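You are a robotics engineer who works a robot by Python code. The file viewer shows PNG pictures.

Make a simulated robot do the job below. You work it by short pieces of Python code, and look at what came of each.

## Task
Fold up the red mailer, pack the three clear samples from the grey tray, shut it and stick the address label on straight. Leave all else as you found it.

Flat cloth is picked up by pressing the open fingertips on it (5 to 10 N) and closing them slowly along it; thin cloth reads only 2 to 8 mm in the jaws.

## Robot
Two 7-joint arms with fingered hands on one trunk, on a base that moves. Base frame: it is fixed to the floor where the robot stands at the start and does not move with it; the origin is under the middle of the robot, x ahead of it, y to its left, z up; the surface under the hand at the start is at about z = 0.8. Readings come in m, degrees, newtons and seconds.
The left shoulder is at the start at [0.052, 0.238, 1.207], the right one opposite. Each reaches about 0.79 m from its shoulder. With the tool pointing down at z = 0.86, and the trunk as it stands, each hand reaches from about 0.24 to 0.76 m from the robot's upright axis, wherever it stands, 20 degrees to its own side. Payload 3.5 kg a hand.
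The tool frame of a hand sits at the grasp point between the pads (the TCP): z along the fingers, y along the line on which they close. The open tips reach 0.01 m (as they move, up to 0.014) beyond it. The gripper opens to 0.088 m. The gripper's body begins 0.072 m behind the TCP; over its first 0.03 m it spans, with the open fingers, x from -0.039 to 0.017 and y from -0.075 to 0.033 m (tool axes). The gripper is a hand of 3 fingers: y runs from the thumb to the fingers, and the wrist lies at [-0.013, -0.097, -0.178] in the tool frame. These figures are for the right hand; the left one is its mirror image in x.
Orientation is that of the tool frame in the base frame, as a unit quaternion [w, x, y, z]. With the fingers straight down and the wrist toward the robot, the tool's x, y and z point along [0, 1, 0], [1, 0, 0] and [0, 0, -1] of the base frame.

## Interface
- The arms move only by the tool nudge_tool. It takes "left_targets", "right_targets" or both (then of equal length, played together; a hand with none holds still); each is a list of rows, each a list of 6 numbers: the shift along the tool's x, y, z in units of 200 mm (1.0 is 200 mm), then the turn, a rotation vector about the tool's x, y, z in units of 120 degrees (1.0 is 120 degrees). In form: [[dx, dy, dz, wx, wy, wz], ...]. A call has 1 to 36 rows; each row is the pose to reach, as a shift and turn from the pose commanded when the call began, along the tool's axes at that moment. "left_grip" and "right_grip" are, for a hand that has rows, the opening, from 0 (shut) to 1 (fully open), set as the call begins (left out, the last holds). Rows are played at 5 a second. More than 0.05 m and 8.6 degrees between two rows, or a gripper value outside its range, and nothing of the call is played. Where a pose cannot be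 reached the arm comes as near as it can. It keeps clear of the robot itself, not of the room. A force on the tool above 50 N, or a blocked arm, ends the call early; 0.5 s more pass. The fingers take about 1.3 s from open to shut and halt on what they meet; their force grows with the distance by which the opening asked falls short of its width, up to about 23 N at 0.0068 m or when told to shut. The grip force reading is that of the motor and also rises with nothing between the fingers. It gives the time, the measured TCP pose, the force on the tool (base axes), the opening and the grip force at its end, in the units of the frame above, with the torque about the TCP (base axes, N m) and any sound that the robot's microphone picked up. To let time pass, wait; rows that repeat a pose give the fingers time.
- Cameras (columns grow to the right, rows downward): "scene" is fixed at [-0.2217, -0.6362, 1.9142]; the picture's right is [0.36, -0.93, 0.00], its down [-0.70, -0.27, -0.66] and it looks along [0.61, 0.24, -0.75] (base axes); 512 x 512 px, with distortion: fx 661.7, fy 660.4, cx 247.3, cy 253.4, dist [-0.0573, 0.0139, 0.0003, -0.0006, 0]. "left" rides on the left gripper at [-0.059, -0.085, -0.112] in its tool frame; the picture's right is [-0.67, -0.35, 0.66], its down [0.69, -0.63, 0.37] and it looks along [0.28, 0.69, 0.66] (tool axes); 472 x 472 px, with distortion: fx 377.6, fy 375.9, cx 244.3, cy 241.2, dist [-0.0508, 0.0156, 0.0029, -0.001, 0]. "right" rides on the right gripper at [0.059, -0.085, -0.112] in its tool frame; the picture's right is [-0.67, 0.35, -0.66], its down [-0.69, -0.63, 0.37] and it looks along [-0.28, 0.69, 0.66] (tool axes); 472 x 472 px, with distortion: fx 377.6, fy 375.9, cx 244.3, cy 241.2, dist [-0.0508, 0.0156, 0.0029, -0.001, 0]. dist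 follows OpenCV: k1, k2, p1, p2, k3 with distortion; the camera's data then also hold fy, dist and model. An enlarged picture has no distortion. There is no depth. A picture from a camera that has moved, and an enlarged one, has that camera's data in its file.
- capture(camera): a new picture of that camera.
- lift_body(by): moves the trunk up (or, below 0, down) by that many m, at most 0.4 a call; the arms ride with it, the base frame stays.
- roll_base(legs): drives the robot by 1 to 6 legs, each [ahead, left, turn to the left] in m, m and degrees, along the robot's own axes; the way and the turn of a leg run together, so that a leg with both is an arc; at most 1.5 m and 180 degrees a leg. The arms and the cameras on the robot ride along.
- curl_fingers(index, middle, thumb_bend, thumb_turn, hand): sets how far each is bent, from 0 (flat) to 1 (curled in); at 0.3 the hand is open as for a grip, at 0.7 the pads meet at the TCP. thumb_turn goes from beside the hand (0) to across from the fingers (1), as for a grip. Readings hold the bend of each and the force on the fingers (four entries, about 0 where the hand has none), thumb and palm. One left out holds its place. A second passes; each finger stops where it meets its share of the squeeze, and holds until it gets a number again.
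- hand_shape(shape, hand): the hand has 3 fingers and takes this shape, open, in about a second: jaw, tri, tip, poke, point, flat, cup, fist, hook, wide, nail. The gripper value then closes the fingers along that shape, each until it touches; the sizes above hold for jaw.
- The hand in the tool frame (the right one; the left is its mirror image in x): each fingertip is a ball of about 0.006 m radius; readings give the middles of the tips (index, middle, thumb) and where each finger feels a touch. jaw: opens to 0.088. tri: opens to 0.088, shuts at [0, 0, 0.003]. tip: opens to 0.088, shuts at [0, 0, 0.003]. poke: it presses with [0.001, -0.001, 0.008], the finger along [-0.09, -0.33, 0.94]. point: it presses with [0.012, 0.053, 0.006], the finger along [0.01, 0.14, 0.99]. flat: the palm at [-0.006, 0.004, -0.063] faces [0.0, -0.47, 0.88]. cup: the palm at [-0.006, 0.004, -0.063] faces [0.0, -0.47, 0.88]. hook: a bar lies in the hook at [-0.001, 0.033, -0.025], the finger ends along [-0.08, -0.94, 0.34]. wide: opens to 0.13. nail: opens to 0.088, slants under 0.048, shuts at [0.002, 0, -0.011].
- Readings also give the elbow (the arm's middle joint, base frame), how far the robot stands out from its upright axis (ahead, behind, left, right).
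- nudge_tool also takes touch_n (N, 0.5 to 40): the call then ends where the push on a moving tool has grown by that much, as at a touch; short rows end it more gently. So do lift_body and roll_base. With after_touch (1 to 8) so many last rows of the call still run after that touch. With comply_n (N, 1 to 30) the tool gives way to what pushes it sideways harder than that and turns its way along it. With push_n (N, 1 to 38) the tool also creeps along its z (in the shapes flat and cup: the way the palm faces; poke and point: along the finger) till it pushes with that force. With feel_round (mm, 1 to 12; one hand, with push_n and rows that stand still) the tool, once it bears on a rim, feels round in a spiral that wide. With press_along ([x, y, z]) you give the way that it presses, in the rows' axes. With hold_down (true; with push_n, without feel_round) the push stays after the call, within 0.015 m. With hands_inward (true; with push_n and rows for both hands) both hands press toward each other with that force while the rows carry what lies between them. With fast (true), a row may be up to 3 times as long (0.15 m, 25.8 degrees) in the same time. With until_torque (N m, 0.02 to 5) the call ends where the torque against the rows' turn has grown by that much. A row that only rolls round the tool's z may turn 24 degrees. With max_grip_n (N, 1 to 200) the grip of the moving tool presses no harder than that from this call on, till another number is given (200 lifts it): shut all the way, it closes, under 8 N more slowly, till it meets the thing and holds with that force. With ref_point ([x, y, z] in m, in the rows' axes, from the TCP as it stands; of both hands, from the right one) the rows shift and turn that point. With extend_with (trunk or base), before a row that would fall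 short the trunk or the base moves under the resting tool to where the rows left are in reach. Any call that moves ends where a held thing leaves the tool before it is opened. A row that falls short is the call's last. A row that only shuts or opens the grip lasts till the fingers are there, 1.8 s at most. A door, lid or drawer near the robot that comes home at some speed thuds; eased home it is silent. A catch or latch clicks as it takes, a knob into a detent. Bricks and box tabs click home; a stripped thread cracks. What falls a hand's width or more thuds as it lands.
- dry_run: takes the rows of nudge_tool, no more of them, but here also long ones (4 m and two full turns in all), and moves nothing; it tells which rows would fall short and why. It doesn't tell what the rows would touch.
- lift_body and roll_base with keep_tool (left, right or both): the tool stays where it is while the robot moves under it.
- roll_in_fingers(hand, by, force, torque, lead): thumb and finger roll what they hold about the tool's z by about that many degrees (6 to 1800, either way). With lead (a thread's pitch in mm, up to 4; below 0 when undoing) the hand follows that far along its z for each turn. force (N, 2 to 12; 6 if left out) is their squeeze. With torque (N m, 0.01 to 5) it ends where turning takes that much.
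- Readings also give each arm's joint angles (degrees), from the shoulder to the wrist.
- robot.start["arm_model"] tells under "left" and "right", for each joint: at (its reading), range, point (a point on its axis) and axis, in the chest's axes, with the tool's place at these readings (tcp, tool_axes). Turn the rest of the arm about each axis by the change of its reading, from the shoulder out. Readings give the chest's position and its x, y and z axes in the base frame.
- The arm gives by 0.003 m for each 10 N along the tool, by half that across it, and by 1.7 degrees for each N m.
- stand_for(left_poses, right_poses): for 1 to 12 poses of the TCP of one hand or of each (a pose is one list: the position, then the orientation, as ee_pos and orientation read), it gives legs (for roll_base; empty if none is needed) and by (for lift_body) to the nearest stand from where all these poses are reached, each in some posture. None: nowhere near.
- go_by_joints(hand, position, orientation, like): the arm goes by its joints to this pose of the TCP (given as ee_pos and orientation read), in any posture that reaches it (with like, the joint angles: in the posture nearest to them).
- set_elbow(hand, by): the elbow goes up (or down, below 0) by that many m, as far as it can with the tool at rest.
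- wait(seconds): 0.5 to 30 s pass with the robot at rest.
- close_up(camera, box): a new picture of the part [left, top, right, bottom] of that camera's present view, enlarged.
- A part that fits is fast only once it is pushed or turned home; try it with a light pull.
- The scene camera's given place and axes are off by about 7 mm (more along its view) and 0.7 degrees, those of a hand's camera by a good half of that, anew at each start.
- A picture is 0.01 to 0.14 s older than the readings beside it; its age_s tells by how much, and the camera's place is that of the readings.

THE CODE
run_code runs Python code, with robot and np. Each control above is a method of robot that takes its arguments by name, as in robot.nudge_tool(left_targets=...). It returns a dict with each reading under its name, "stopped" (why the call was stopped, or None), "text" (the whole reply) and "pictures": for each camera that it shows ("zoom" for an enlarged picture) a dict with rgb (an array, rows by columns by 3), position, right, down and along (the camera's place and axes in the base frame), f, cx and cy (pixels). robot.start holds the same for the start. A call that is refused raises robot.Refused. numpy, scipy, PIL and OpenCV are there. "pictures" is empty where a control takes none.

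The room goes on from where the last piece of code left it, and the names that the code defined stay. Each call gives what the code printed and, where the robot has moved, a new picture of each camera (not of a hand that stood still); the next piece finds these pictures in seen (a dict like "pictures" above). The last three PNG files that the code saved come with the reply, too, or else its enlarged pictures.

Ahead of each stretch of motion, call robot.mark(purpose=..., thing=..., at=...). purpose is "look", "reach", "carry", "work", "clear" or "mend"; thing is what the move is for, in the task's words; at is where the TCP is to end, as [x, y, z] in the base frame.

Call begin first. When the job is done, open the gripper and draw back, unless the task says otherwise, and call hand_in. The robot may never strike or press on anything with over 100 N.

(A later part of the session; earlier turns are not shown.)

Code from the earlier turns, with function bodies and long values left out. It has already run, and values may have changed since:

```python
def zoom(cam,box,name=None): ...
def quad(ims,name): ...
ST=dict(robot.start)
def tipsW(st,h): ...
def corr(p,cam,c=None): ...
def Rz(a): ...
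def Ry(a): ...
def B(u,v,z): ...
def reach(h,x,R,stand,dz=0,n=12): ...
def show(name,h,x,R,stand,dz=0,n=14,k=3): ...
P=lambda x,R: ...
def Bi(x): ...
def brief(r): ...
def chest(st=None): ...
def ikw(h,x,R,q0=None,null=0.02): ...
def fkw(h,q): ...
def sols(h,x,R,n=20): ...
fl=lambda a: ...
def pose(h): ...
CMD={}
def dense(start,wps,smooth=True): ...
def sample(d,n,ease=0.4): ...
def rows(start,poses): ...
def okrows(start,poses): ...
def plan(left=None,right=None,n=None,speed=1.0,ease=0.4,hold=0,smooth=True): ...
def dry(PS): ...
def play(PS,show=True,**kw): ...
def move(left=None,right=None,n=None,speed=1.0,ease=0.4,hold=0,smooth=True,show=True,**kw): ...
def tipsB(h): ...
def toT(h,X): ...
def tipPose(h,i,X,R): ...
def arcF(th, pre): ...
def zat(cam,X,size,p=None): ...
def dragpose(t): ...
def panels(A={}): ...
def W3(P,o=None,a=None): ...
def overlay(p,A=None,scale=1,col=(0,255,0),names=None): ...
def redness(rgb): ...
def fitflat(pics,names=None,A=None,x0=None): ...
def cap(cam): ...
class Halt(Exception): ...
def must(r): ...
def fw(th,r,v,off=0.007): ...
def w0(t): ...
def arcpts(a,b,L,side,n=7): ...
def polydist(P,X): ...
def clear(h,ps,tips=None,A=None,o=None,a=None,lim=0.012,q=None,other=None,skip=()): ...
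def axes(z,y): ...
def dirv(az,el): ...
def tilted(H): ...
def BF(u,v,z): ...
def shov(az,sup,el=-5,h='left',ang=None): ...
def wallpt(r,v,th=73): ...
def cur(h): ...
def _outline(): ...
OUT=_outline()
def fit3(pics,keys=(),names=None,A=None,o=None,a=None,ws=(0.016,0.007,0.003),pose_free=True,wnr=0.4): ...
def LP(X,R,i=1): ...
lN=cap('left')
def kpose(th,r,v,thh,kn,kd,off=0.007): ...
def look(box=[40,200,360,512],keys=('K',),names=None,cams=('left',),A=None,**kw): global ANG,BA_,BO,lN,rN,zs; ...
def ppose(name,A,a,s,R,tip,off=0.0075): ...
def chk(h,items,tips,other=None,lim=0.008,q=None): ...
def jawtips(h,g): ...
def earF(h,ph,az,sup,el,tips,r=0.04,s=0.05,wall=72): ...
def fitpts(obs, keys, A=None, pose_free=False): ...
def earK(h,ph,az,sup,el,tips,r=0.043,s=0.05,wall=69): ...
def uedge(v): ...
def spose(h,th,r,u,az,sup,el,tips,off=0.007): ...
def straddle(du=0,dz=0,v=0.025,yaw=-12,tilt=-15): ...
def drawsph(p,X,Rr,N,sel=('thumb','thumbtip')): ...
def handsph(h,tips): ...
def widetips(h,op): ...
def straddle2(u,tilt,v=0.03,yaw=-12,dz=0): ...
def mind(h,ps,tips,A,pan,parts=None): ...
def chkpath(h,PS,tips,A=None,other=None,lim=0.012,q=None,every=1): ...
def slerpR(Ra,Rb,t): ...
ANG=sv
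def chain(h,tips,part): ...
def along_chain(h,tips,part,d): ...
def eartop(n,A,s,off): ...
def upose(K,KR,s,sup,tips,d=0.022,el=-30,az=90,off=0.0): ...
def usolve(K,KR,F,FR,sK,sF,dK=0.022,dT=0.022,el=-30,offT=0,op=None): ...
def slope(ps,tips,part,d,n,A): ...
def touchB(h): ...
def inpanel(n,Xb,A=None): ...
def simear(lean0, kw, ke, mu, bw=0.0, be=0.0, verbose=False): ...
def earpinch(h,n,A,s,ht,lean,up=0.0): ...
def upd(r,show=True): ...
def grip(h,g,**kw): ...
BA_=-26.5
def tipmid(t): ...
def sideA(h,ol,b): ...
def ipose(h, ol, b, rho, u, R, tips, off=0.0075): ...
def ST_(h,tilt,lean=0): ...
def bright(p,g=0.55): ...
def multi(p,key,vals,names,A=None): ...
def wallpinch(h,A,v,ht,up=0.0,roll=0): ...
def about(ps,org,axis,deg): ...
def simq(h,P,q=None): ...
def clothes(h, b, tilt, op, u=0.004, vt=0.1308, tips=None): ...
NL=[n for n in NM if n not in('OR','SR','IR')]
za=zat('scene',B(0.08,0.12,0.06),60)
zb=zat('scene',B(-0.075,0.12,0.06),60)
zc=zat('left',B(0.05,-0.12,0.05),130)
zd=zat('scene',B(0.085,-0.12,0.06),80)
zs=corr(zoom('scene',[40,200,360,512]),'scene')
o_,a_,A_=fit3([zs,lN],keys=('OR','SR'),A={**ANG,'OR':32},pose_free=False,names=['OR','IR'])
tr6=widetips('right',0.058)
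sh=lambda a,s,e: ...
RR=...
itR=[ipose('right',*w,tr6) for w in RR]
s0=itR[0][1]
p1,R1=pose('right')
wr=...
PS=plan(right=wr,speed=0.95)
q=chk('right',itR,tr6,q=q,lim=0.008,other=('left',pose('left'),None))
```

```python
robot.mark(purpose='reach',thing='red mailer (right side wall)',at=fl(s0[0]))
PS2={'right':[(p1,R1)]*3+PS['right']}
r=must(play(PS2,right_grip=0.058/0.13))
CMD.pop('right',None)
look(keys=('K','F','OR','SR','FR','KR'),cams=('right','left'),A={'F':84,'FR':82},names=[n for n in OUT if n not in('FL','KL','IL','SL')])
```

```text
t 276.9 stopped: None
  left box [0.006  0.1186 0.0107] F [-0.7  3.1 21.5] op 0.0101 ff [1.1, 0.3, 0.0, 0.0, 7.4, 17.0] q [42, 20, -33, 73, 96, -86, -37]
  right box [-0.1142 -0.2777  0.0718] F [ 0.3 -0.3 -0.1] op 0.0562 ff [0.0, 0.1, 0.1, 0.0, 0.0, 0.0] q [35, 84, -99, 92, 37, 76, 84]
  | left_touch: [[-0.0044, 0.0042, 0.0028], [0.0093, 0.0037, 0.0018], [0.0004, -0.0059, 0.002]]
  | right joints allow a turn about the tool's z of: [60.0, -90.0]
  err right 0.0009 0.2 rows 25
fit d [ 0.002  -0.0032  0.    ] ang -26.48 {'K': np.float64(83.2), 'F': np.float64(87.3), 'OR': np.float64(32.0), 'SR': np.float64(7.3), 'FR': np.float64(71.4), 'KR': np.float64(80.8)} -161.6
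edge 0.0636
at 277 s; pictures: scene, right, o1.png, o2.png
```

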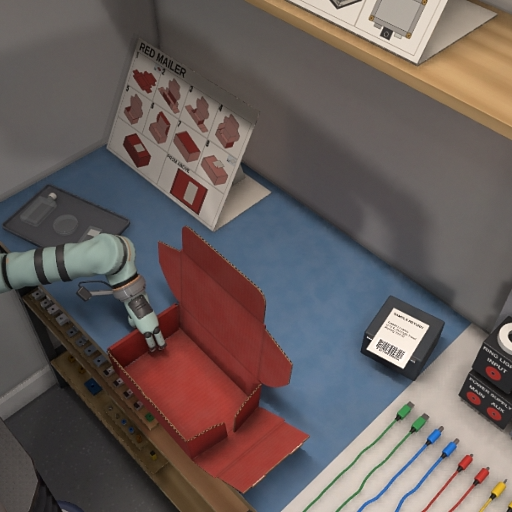

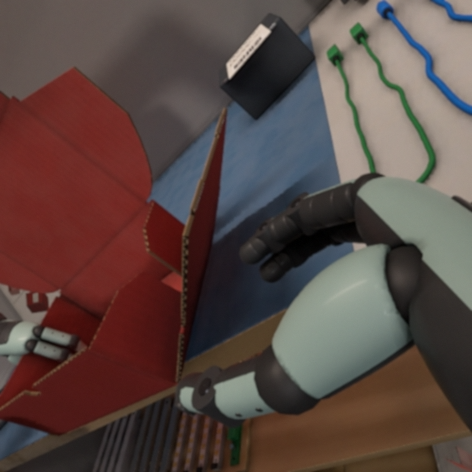

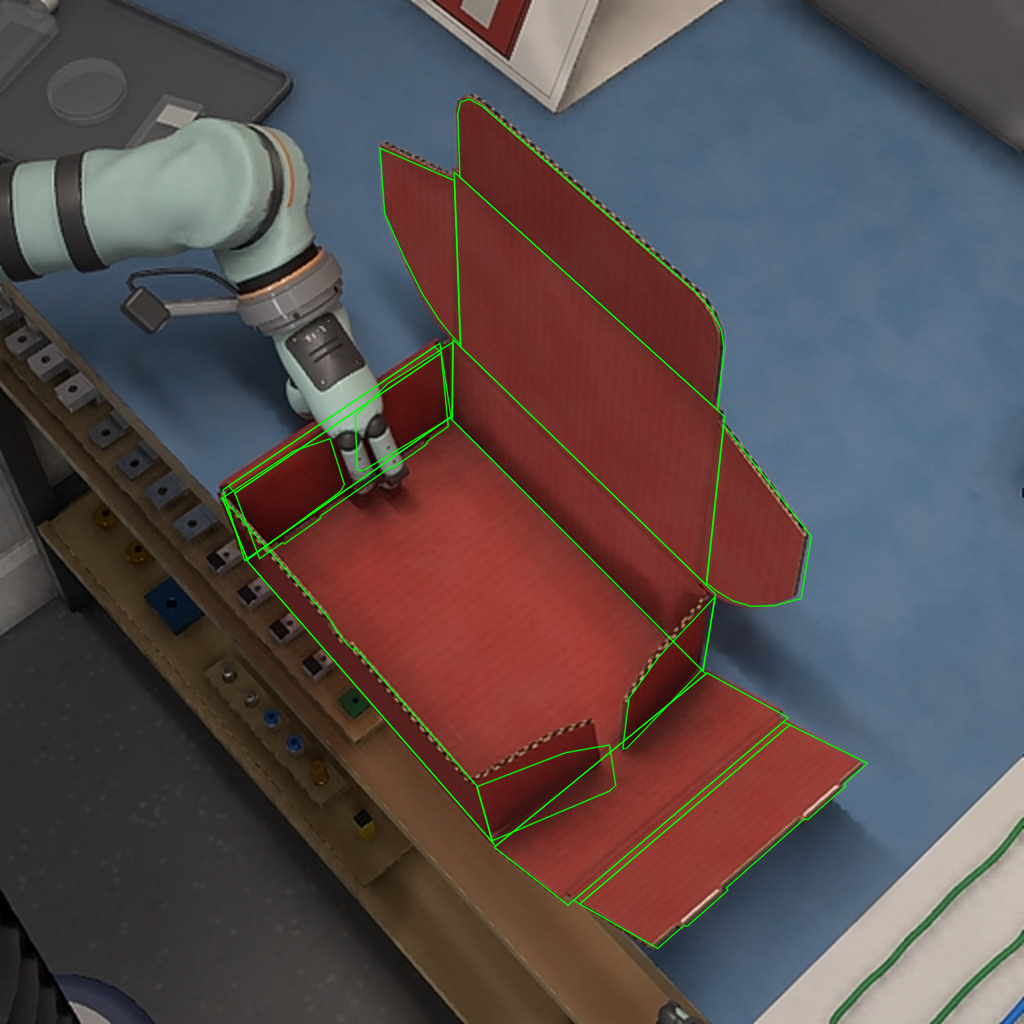

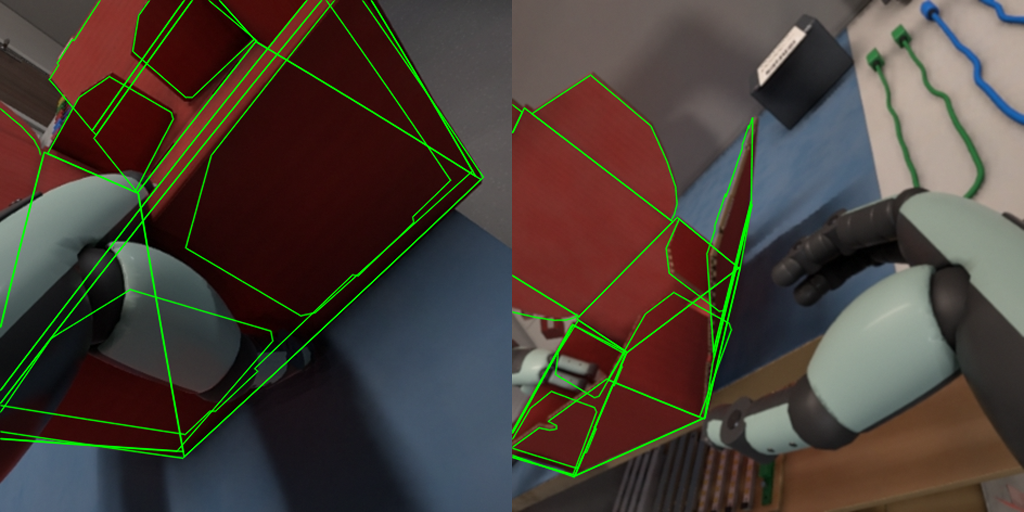

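```python
BO,BA_,ANG=fit3([zs],keys=('K','F'),names=['K','L','DL','DR','T','F'],ws=(0.005,0.0025))
print(Bi(np.mean([tipsW(ST,'left')[2],tipsW(ST,'left')[:2].mean(0)],axis=0)))
dv=Bi(np.mean([tipsW(ST,'left')[2],tipsW(ST,'left')[:2].mean(0)],axis=0))[1]-0.1197
BO=B(0,dv*0.5,0)
ANG.update(FR=87,OR=36,SR=1)
tr6=np.array(ST['right_fingertips'])
itR=[ipose('right',*w,tr6) for w in RR]
robot.mark(purpose='work',thing='red mailer (right side up)',at=fl(itR[4][1][0]))
r=must(move(right=[i[1] for i in itR[:4]],speed=0.8))
robot.mark(purpose='work',thing='red mailer (roll the right inner wall down)',at=fl(itR[-1][1][0]))
print(np.linalg.norm(ST['right_ft_force']))
if np.linalg.norm(ST['right_ft_force'])<3.5:
    r=must(move(right=[i[1] for i in itR[4:8]],speed=0.7,hold=1))
NR=[n for n in OUT if n not in('FL','KL','IL','SL','FR','KR')]
look(keys=('K','F','OR','SR','IR'),cams=('right','left'),A={'OR':89,'SR':36,'IR':36,'FR':92,'KR':92},names=NR,pose_free=False)
print(touchB('right'))
```

```text
fit d [-0.0019  0.003   0.    ] ang -27.06 {'K': np.float64(82.8), 'F': np.float64(87.4)} -64.0
[0.00703716 0.11946773 0.00893661]
t 280.3 stopped: None
  left box [0.006  0.1191 0.0105] F [-0.4  3.9 20.8] op 0.0101 ff [1.3, 0.3, 0.0, 0.0, 6.5, 16.3] q [42, 19, -33, 73, 96, -86, -37]
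  right box [-0.0348 -0.1742  0.1159] F [-0.4 -0.2 -0.4] op 0.0574 ff [0.5, 0.0, 0.1, 0.0, 0.1, 0.1] q [44, 74, -85, 86, 17, 73, 46]
  | left_touch: [[-0.0035, 0.004, 0.0019], [0.0086, 0.0034, 0.0021], [0.0006, -0.0047, 0.0019]]
  | right_touch: [[0.0092, 0.0367, 0.0093], -, -]
  | right joints allow a turn about the tool's z of: [100.0, -300.0]
  err right 0.0017 0.2 rows 15
0.5656854249492381
t 283.4 stopped: None
  left box [0.0056 0.1186 0.0108] F [ 0.2  0.9 20.8] op 0.01 ff [0.9, 0.1, 0.1, 0.0, 7.2, 17.7] q [42, 19, -33, 73, 96, -86, -36]
  right box [-0.0008 -0.1024  0.0891] F [-0.8 -1.2  2.5] op 0.0586 ff [0.0, 2.1, 0.0, 0.1, 1.3, 0.1] q [61, 63, -88, 77, -16, 66, 39]
  | left_touch: [[-0.0033, 0.0038, 0.0021], -, [0.0005, -0.0064, 0.0039]]
  | right_touch: [-, [-0.0077, 0.0374, 0.0107], [0.0002, -0.0321, 0.0064]]
  | right joints allow a turn about the tool's z of: [170.0, -360.0]
  err right 0.002 0.2 rows 13
fit d [0. 0. 0.] ang -27.06 {'K': np.float64(82.9), 'F': np.float64(88.2), 'OR': np.float64(84.4), 'SR': np.float64(37.0), 'IR': np.float64(37.7)} -116.1
edge 0.0617
[None, array([ 0.0068, -0.0663,  0.1038]), array([-0.0009, -0.1237,  0.0643])]
at 283 s; pictures: scene, right, o1.png, o2.png
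```

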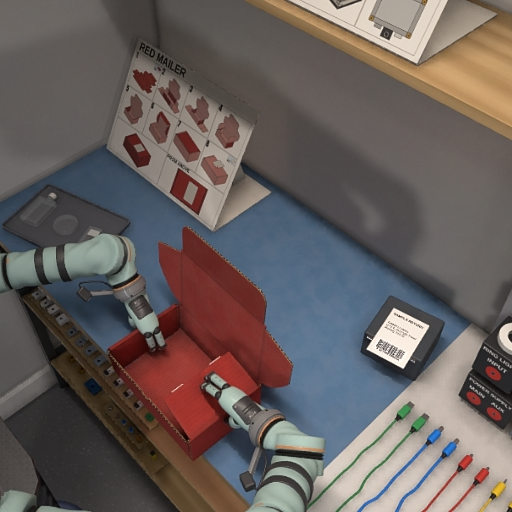

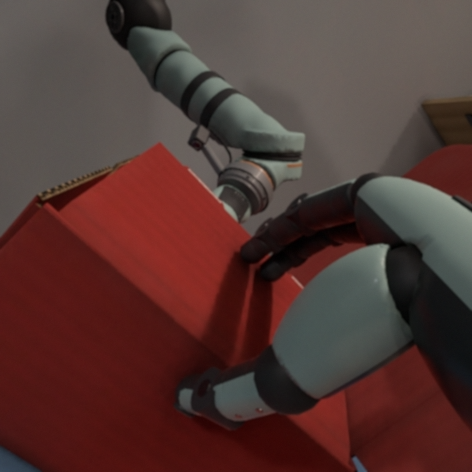

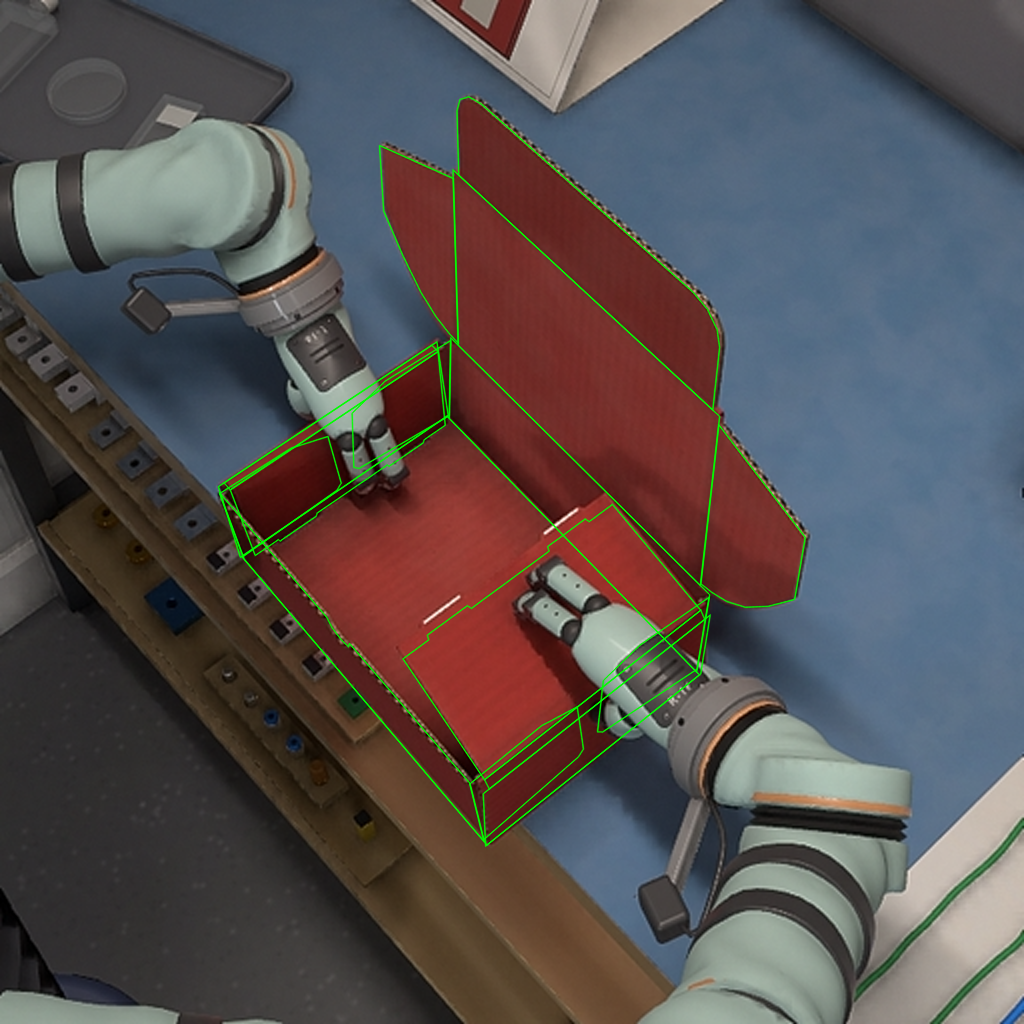

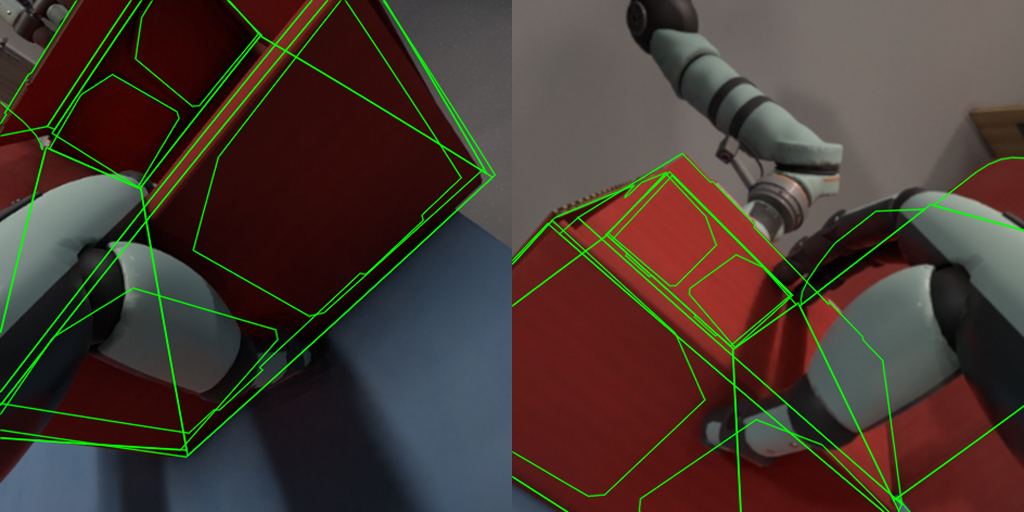

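```python
tr6=np.array(ST['right_fingertips'])
C1=[clothes('right',b,t,None,u=0.0,vt=0.1312,tips=tr6) for b,t in((90,36),(105,34),(116,31),(125,28))]
r=move(right=[c[1] for c in C1],n=10,hold=1)
look(keys=('K','F','OR','SR','IR'),cams=('right','left'),A={'OR':89,'SR':58,'IR':66},names=NR,pose_free=False)
print(touchB('right'))
```

```text
90 thumb z 0.0527 rho 0.0456
105 thumb z 0.0419 rho 0.046
116 thumb z 0.0342 rho 0.0496
125 thumb z 0.0267 rho 0.055
t 285.8 stopped: None
  left box [0.0055 0.1187 0.0108] F [ 0.4  1.7 20. ] op 0.01 ff [0.9, 0.2, 0.1, 0.0, 7.0, 17.8] q [42, 19, -33, 73, 96, -86, -37]
  right box [-0.0004 -0.0989  0.0478] F [ 1.  -0.9  3.6] op 0.058 ff [1.4, 1.1, 0.1, 0.0, 1.2, 0.1] q [64, 60, -94, 77, -17, 57, 44]
  | left_touch: [[-0.0036, 0.0044, 0.0012], -, [-0.0001, -0.0061, 0.0033]]
  | right_touch: [[0.0048, 0.031, 0.005], [-0.0089, 0.0309, 0.006], [0.001, -0.031, 0.0046]]
  | right joints allow a turn about the tool's z of: [160.0, -240.0]
  err right 0.0038 0.2 rows 11
fit d [0. 0. 0.] ang -27.06 {'K': np.float64(83.4), 'F': np.float64(87.1), 'OR': np.float64(84.9), 'SR': np.float64(55.1), 'IR': np.float64(65.7)} -130.6
edge 0.0617
[array([-0.0053, -0.0692,  0.0579]), array([ 0.0084, -0.0688,  0.0569]), array([-0.0014, -0.1242,  0.0292])]
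at 286 s; pictures: scene, right, o1.png, o2.png
```

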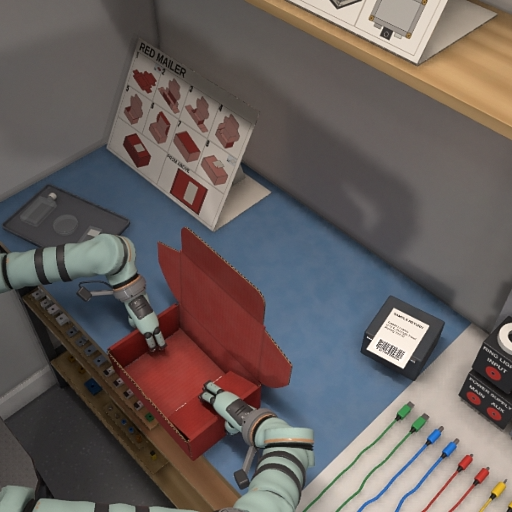

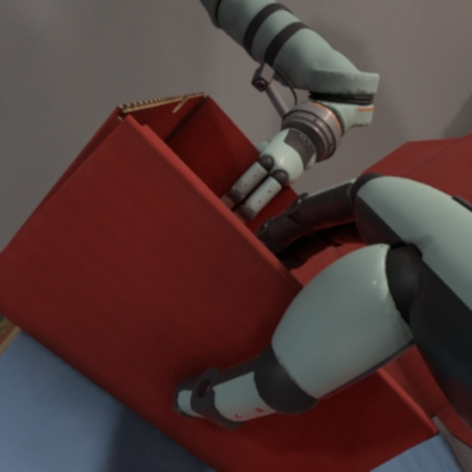

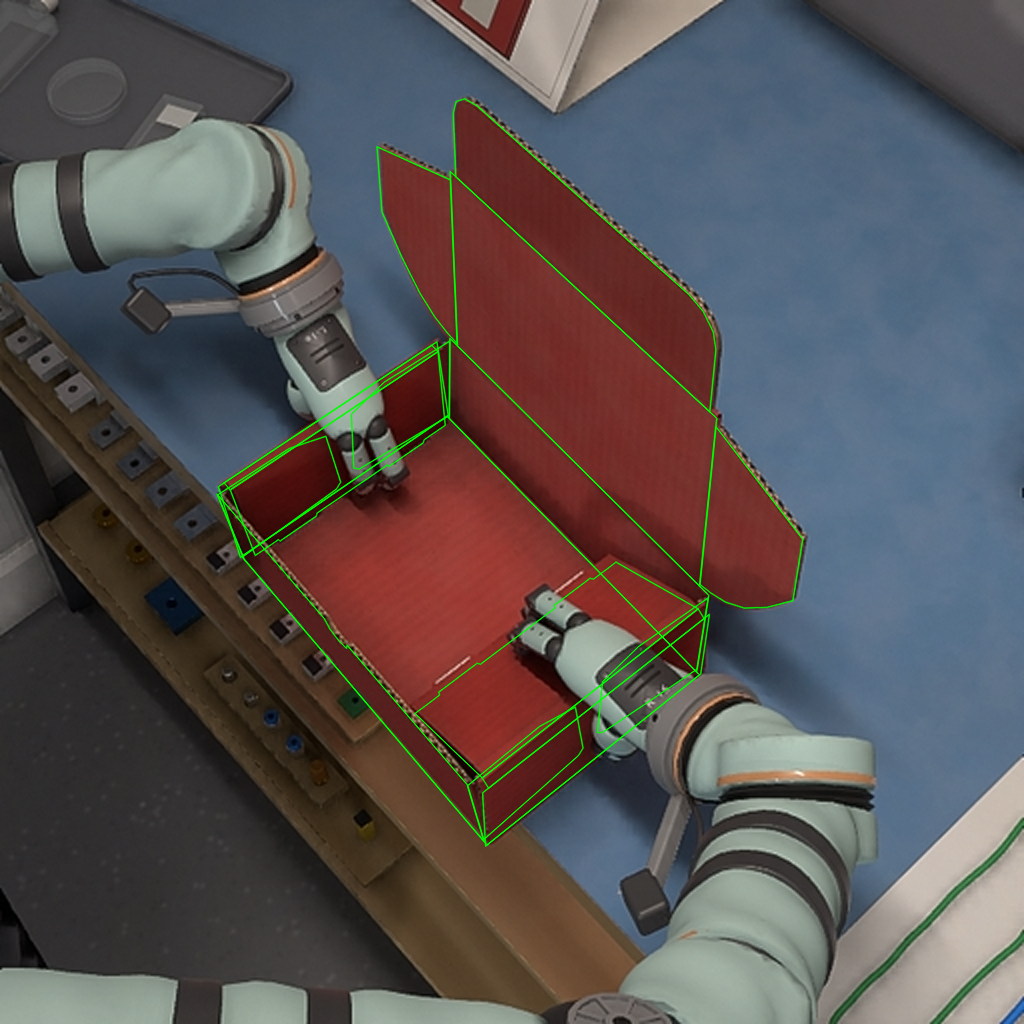

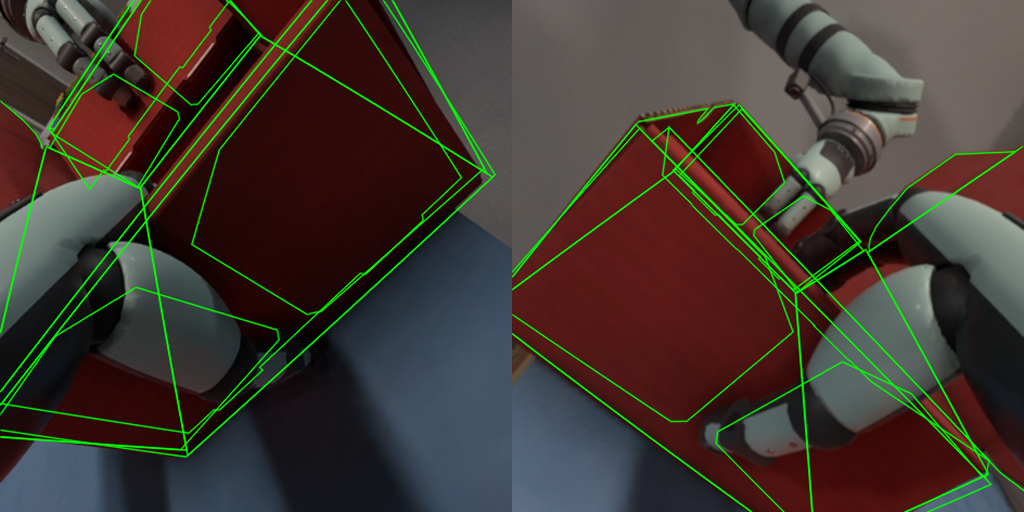

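```python
PN=(B(0.0,-0.1185,0.042),ST_('right',4))
r=move(right=[PN],n=6,ease=0,hold=3,right_grip=0.0,max_grip_n=10)
print(tipsB('right').round(4))
if r['stopped']:
    CMD.pop('right',None);r=move(right=[PN],n=3,ease=0,hold=3,right_grip=0.0);print(tipsB('right').round(4))
if not r['stopped'] and r['right_opening']>0.0135:
    r=grip('right',0.0);print(tipsB('right').round(4))
za=corr(zoom('scene',[170,340,290,460]),'scene');zb=zat('left',B(0.0,-0.11,0.03),170);rN=cap('right')
quad([bright(za),bright(zb),bright(rN)],'a.png')
```

```text
t 287.1 stopped: stopped in row 5 (right hand): the held thing left the tool; the commanded pose is now the measured one
  left box [0.0081 0.1177 0.0118] F [0.7 1.1 4.2] op 0.01 ff [1.7, 0.9, 0.0, 0.0, 5.8, 6.9] q [43, 20, -33, 74, 96, -87, -36]
  right box [ 0.0007 -0.1079  0.0439] F [0.1 0.9 0.7] op 0.0404 ff [1.9, 1.0, 0.0, 0.0, 1.9, 0.0] q [74, 62, -104, 84, -23, 45, 59]
  | left_touch: [[-0.0043, 0.0037, 0.0019], [0.0095, 0.0038, 0.0018], [-0.0005, -0.0053, 0.0014]]
  | right_touch: [[0.005, 0.0215, 0.0051], [-0.0091, 0.0218, 0.0051], [0.0002, -0.0193, 0.0045]]
  | right joints allow a turn about the tool's z of: [150.0, -240.0]
  | stopped in row 5 (right hand): the held thing left the tool; the commanded pose is now the measured one
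  err right 0.0108 10.7 rows 9
[[-0.004  -0.0816  0.0476]
 [ 0.0104 -0.0826  0.0471]
 [ 0.0002 -0.1309  0.036 ]]
t 288.8 stopped: None
  left box [0.0079 0.1177 0.0118] F [ 0.  -0.7  5.2] op 0.0092 ff [2.2, 1.8, 0.1, 0.0, 5.3, 6.3] q [43, 20, -33, 74, 96, -86, -36]
  right box [-0.0009 -0.1179  0.0428] F [0.3 2.2 0.5] op 0.0195 ff [5.2, 2.9, 0.0, 0.0, 6.1, 0.1] q [83, 61, -114, 88, -28, 38, 71]
  | left_mean force: [0.39, -0.72, 4.3]
  | left_touch: [[-0.005, 0.0057, 0.0025], [0.0103, 0.0033, 0.0029], [0.0007, -0.0047, 0.0026]]
  | right_mean force: [1.26, 1.8, -0.15]
  | right_touch: [[0.0046, 0.0122, 0.0044], [-0.0084, 0.0117, 0.004], [0.0009, -0.0103, 0.0017]]
  | right joints allow a turn about the tool's z of: [140.0, -250.0]
  err right 0.0013 0.5 rows 6
[[-0.006  -0.102   0.0408]
 [ 0.0087 -0.1018  0.04  ]
 [-0.0016 -0.1309  0.0405]]
t 289.0 stopped: None
  left box [0.0079 0.1177 0.0118] F [ 0.1 -0.7  4.9] op 0.0091 ff [2.3, 1.8, 0.0, 0.0, 5.4, 6.2] q [43, 20, -33, 74, 96, -87, -36]
  right box [-0.0009 -0.1179  0.0428] F [-0.3  3.  -0.3] op 0.0195 ff [5.3, 3.3, 0.1, 0.0, 6.1, 0.0] q [83, 61, -114, 88, -28, 38, 71]
  | left_mean force: [-0.32, -0.24, 4.35]
  | left_touch: [[-0.0057, 0.0048, 0.0023], [0.0091, 0.0046, 0.0027], [-0.0006, -0.0055, 0.0018]]
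  | right_mean force: [1.93, 2.24, -0.28]
  | right_touch: [[0.0053, 0.0122, 0.0046], [-0.0099, 0.0117, 0.0038], [0.0008, -0.01, 0.003]]
  | right joints allow a turn about the tool's z of: [140.0, -250.0]
[[-0.006  -0.102   0.0408]
 [ 0.0087 -0.1018  0.04  ]
 [-0.0016 -0.1309  0.0405]]
at 289 s; pictures: scene, right, a.png
```

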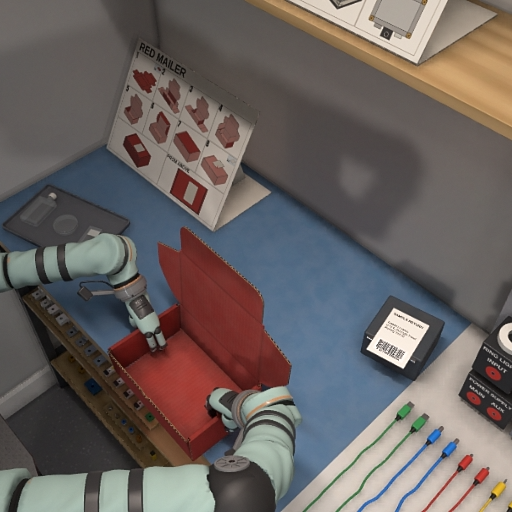

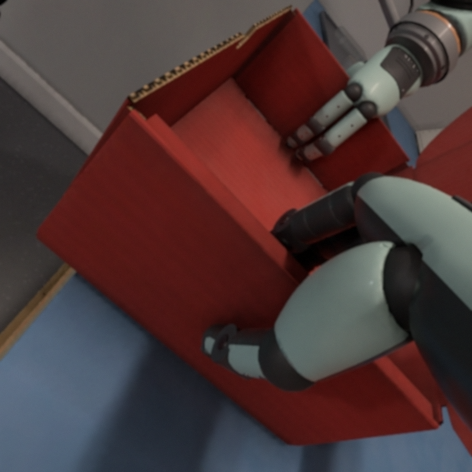

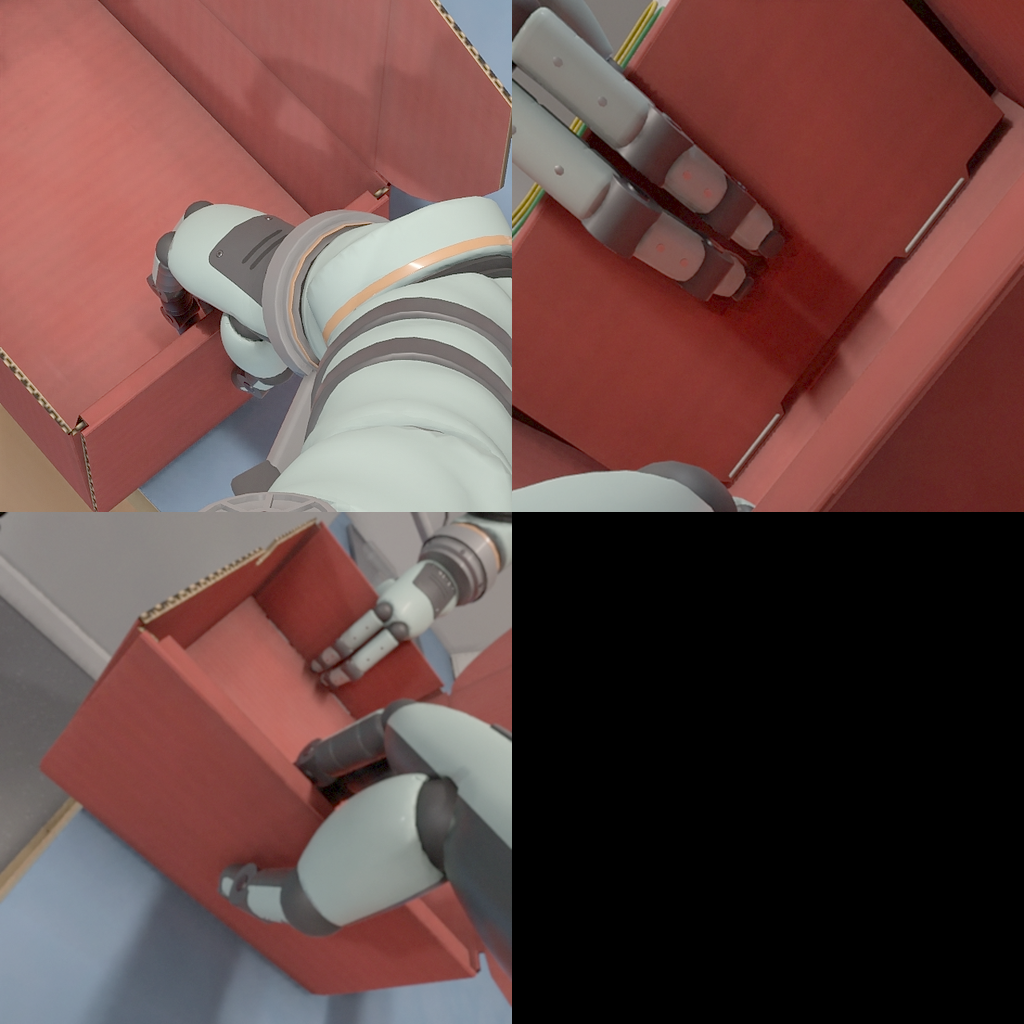

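```python
robot.mark(purpose='work',thing='red mailer (press the right tabs home)',at=fl(B(0,-0.1185,0.011)))
r=upd(robot.nudge_tool(right_targets=[[0]*6]*13,right_grip=0.0,max_grip_n=13,push_n=25))
CMD.pop('right',None);CMD.pop('left',None)
print(tipsB('right').round(4))
za=corr(zoom('scene',[170,340,290,460]),'scene');zb=zat('left',B(0.0,-0.11,0.03),170);rN=cap('right');zc=zat('right',B(0.0,0.11,0.03),150)
quad([bright(za),bright(zb),bright(rN),bright(zc)],'a.png')
```

```text
t 291.8 stopped: None
  left box [0.0059 0.1167 0.0117] F [ 3.9 -2.4  2.5] op 0.0082 ff [2.5, 2.1, 0.0, 0.0, 5.2, 6.2] q [43, 19, -33, 73, 96, -87, -36]
  right box [-0.     -0.1161  0.0339] F [-3.1  0.6 25.7] op 0.0208 ff [12.9, 7.2, 0.0, 0.1, 15.1, 0.1] q [82, 59, -113, 86, -28, 38, 70]
  | left_mean force: [1.15, -3.89, 3.96]
  | left_touch: [[-0.0042, 0.0041, 0.0024], [0.0084, 0.0037, 0.0013], [0.0002, -0.0052, 0.0026]]
  | right_mean force: [-0.78, 1.52, 20.53]
  | right_touch: [[0.0048, 0.0111, 0.0029], [-0.0091, 0.0111, 0.0033], [-0.0001, -0.0117, 0.0019]]
  | right joints allow a turn about the tool's z of: [140.0, -250.0]
[[-0.0054 -0.1014  0.0328]
 [ 0.0094 -0.1021  0.0331]
 [-0.0007 -0.1317  0.03  ]]
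at 292 s; pictures: scene, right, a.png
```

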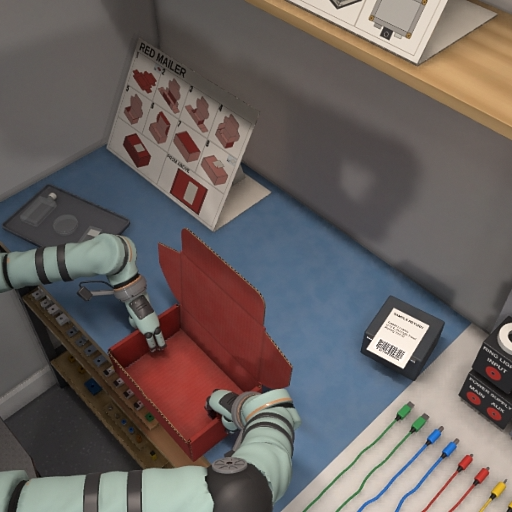

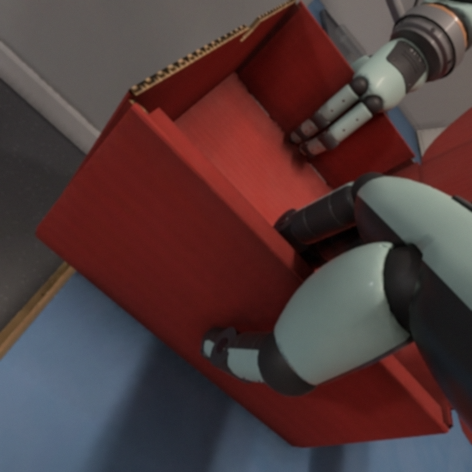

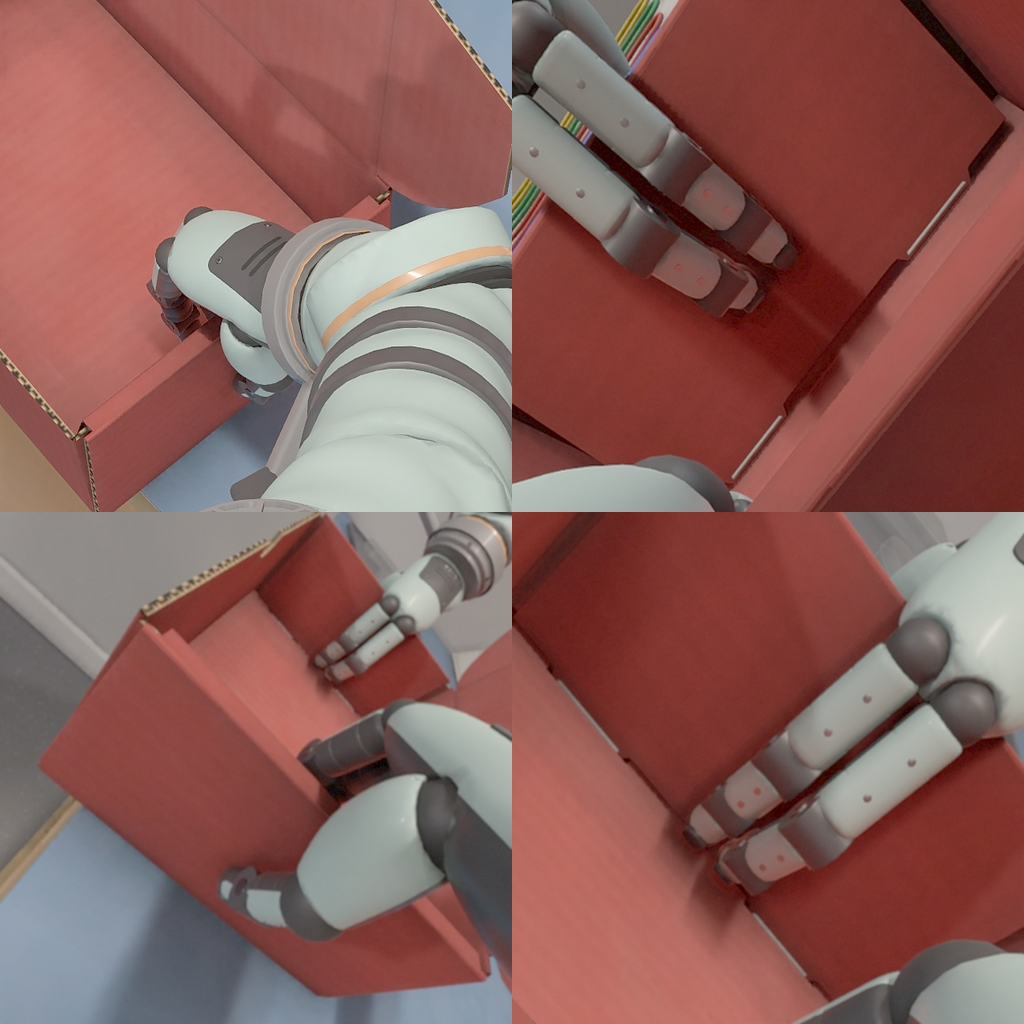

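```python
p1,R1=pose('right');d=R1.T@np.array([0,0,0.009])/0.2
r=upd(robot.nudge_tool(right_targets=[list(d*0.6)+[0]*3]+[list(d)+[0]*3]*6,right_grip=0.0,max_grip_n=200))
print(tipsB('right').round(4))
za=corr(zoom('scene',[170,340,290,460]),'scene');zb=zat('left',B(0.0,-0.11,0.03),170);rN=cap('right');zc=zat('right',B(0.0,0.11,0.03),150)
quad([bright(za),bright(zb),bright(rN),bright(zc)],'a.png')
```

```text
t 293.3 stopped: None
  left box [0.0064 0.1166 0.0117] F [-0.7 -1.7  3.7] op 0.0082 ff [2.2, 2.0, 0.1, 0.0, 5.7, 6.1] q [43, 19, -33, 74, 96, -87, -36]
  right box [ 0.     -0.1173  0.0359] F [1.8 0.2 8.2] op 0.0159 ff [14.5, 6.8, 0.1, 0.0, 20.0, 0.0] q [82, 60, -113, 87, -28, 38, 71]
  | left_mean force: [0.0, -1.57, 3.95]
  | left_touch: [[-0.0058, 0.0037, 0.0018], [0.0096, 0.0046, 0.0021], [-0.0013, -0.0048, 0.0028]]
  | right_mean force: [1.05, -0.28, 8.47]
  | right_touch: [[0.0065, 0.0088, 0.0026], [-0.0092, 0.0083, 0.0029], [0.0015, -0.0093, 0.0017]]
  | right joints allow a turn about the tool's z of: [140.0, -250.0]
[[-0.006  -0.1048  0.0337]
 [ 0.0088 -0.1047  0.0339]
 [-0.0004 -0.1313  0.0324]]
at 293 s; pictures: scene, right, a.png
```

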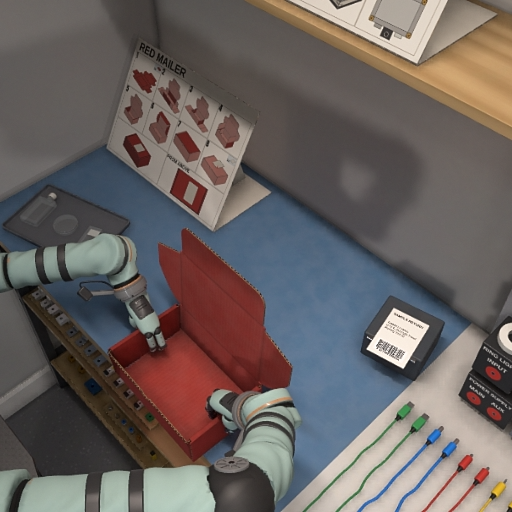

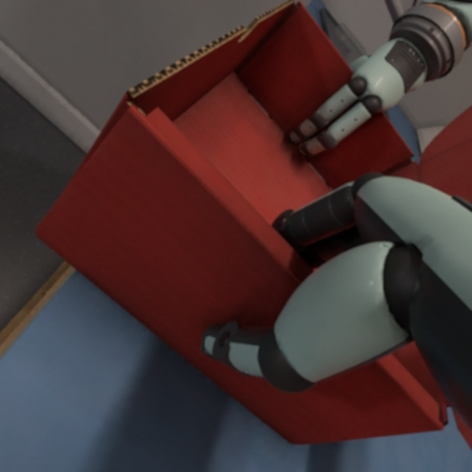

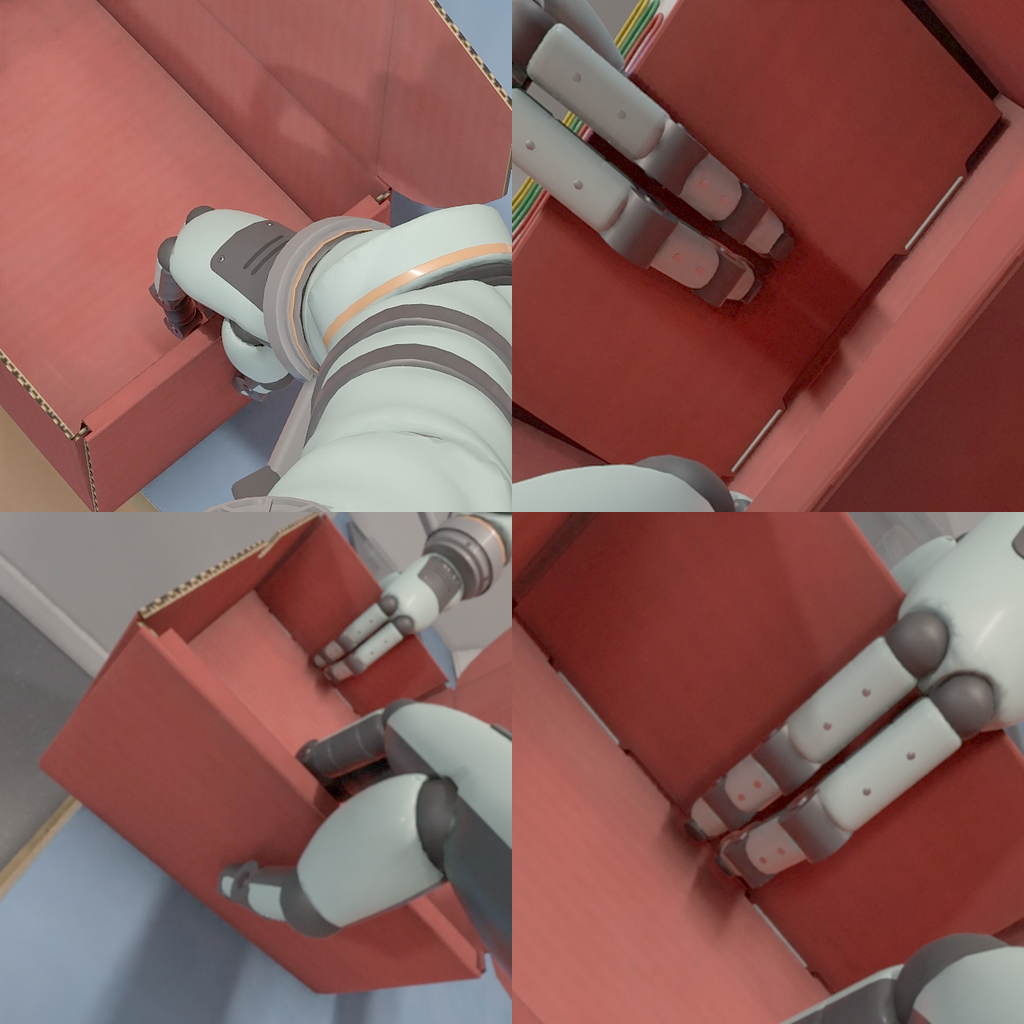

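```python
p1,R1=pose('right');d=R1.T@np.array([0,0,0.005])/0.2
r=upd(robot.nudge_tool(right_targets=[list(d)+[0]*3]*6))
print(tipsB('right').round(4))
za=corr(zoom('scene',[170,340,290,460]),'scene');zb=zat('left',B(0.0,-0.11,0.03),170);rN=cap('right');zc=zat('right',B(0.0,0.11,0.03),150)
quad([bright(za),bright(zb),bright(rN),bright(zc)],'a.png')
```

```text
t 294.6 stopped: None
  left box [0.0064 0.1183 0.0116] F [-0.8  1.6  5.2] op 0.0082 ff [2.1, 1.6, 0.0, 0.0, 6.1, 4.9] q [42, 20, -33, 74, 96, -86, -36]
  right box [-0.0008 -0.1193  0.0379] F [-0.1 -4.1  0.3] op 0.0126 ff [10.6, 3.7, 0.1, 0.0, 17.8, 0.1] q [83, 60, -113, 87, -28, 37, 71]
  | left_mean force: [0.35, 0.97, 4.77]
  | left_touch: [[-0.006, 0.0035, 0.0013], [0.0086, 0.0039, 0.0017], [-0.0007, -0.0045, 0.0028]]
  | right_mean force: [-1.26, -2.6, 0.41]
  | right_touch: [[0.0061, 0.0049, 0.0022], [-0.008, 0.0045, 0.0018], [0.0006, -0.0087, 0.002]]
  | right joints allow a turn about the tool's z of: [140.0, -250.0]
[[-0.0071 -0.1105  0.0364]
 [ 0.0074 -0.1096  0.0362]
 [-0.0018 -0.1305  0.0359]]
at 295 s; pictures: scene, a.png
```

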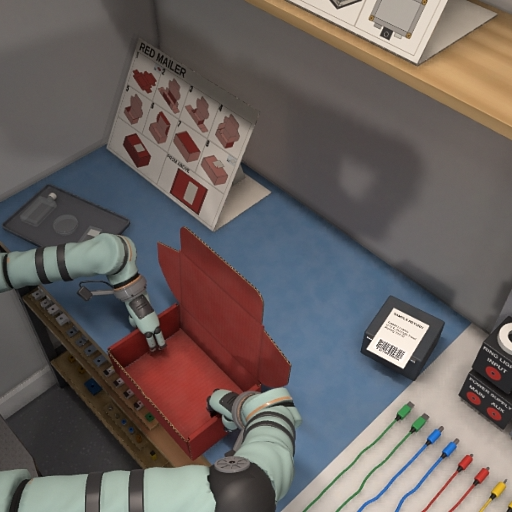

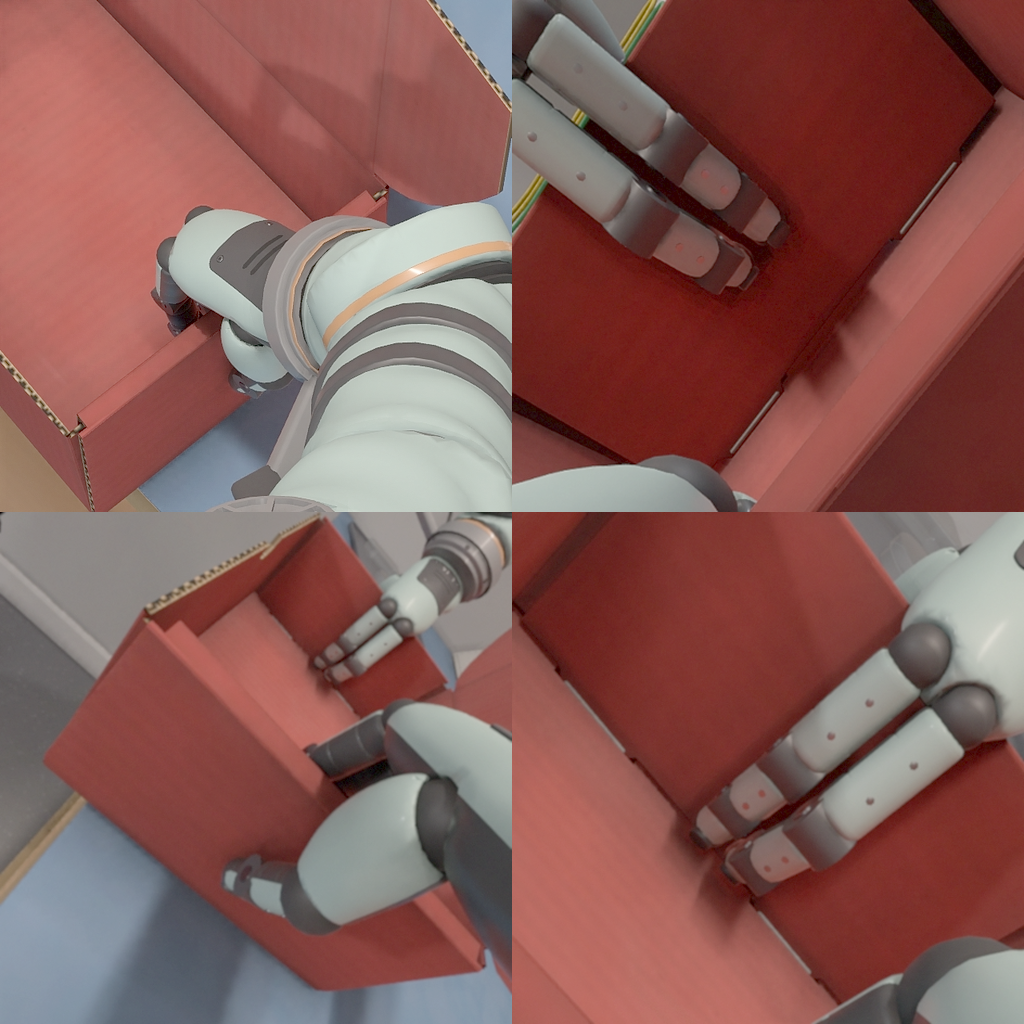

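```python
p1,R1=pose('right');d=R1.T@np.array([0,0,-0.009])/0.2
r=upd(robot.nudge_tool(right_targets=[list(d*k)+[0]*3 for k in(0.35,0.7,1,1)]))
if 'click, click' not in r['text']:
    r=upd(robot.nudge_tool(right_targets=[[0]*6]*12,right_grip=0.0,max_grip_n=7,push_n=25))
print(tipsB('right').round(4))
za=corr(zoom('scene',[170,340,290,460]),'scene');zb=zat('left',B(0.0,-0.11,0.03),170);rN=cap('right');zc=zat('right',B(0.0,0.11,0.03),150)
quad([bright(za),bright(zb),bright(rN),bright(zc)],'a.png')
```

```text
t 296.2 stopped: None
  left box [0.0061 0.1187 0.0116] F [1.4 1.9 4.2] op 0.0085 ff [1.5, 1.1, 0.1, 0.0, 6.7, 4.9] q [43, 19, -33, 73, 96, -87, -36]
  right box [-0.001  -0.1195  0.0352] F [-0.9 -7.7 11.8] op 0.0134 ff [10.3, 2.7, 0.1, 0.1, 20.7, 0.0] q [82, 60, -113, 86, -28, 38, 71]
  | left_touch: [[-0.0046, 0.0034, 0.0024], [0.0091, 0.0033, 0.0021], [0.0001, -0.0058, 0.0033]]
  | right_touch: [[0.0038, 0.0043, 0.0006], [-0.0083, 0.0034, -0.0001], [-0.0003, -0.0059, 0.0009]]
  | right joints allow a turn about the tool's z of: [140.0, -250.0]
t 298.6 stopped: stopped in row 10 (right hand): the held thing left the tool; the commanded pose is now the measured one
  left box [0.0074 0.1168 0.0127] F [1.2 1.  1.6] op 0.009 ff [1.7, 1.5, 0.0, 0.0, 5.7, 4.2] q [43, 20, -33, 74, 96, -87, -36]
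  right box [ 0.0022 -0.1174  0.0136] F [-0.7 -2.8  5.7] op 0.0141 ff [0.7, 0.0, 0.1, 0.0, 4.9, 5.5] q [79, 57, -112, 83, -28, 37, 69]
  | left_mean force: [1.42, 2.11, 4.53]
  | left_touch: [[-0.0046, 0.0038, 0.0021], [0.0097, 0.0042, 0.0019], [0.0004, -0.0055, 0.0025]]
  | right_mean force: [-2.68, -5.77, 8.14]
  | right_touch: [[0.0045, 0.0017, 0.0026], -, [0.001, -0.009, 0.0022]]
  | right joints allow a turn about the tool's z of: [140.0, -250.0]
  | stopped in row 10 (right hand): the held thing left the tool; the commanded pose is now the measured one
[[-0.0024 -0.1103  0.0123]
 [ 0.0104 -0.1077  0.0122]
 [ 0.0006 -0.1296  0.0113]]
at 299 s; pictures: scene, right, a.png
```

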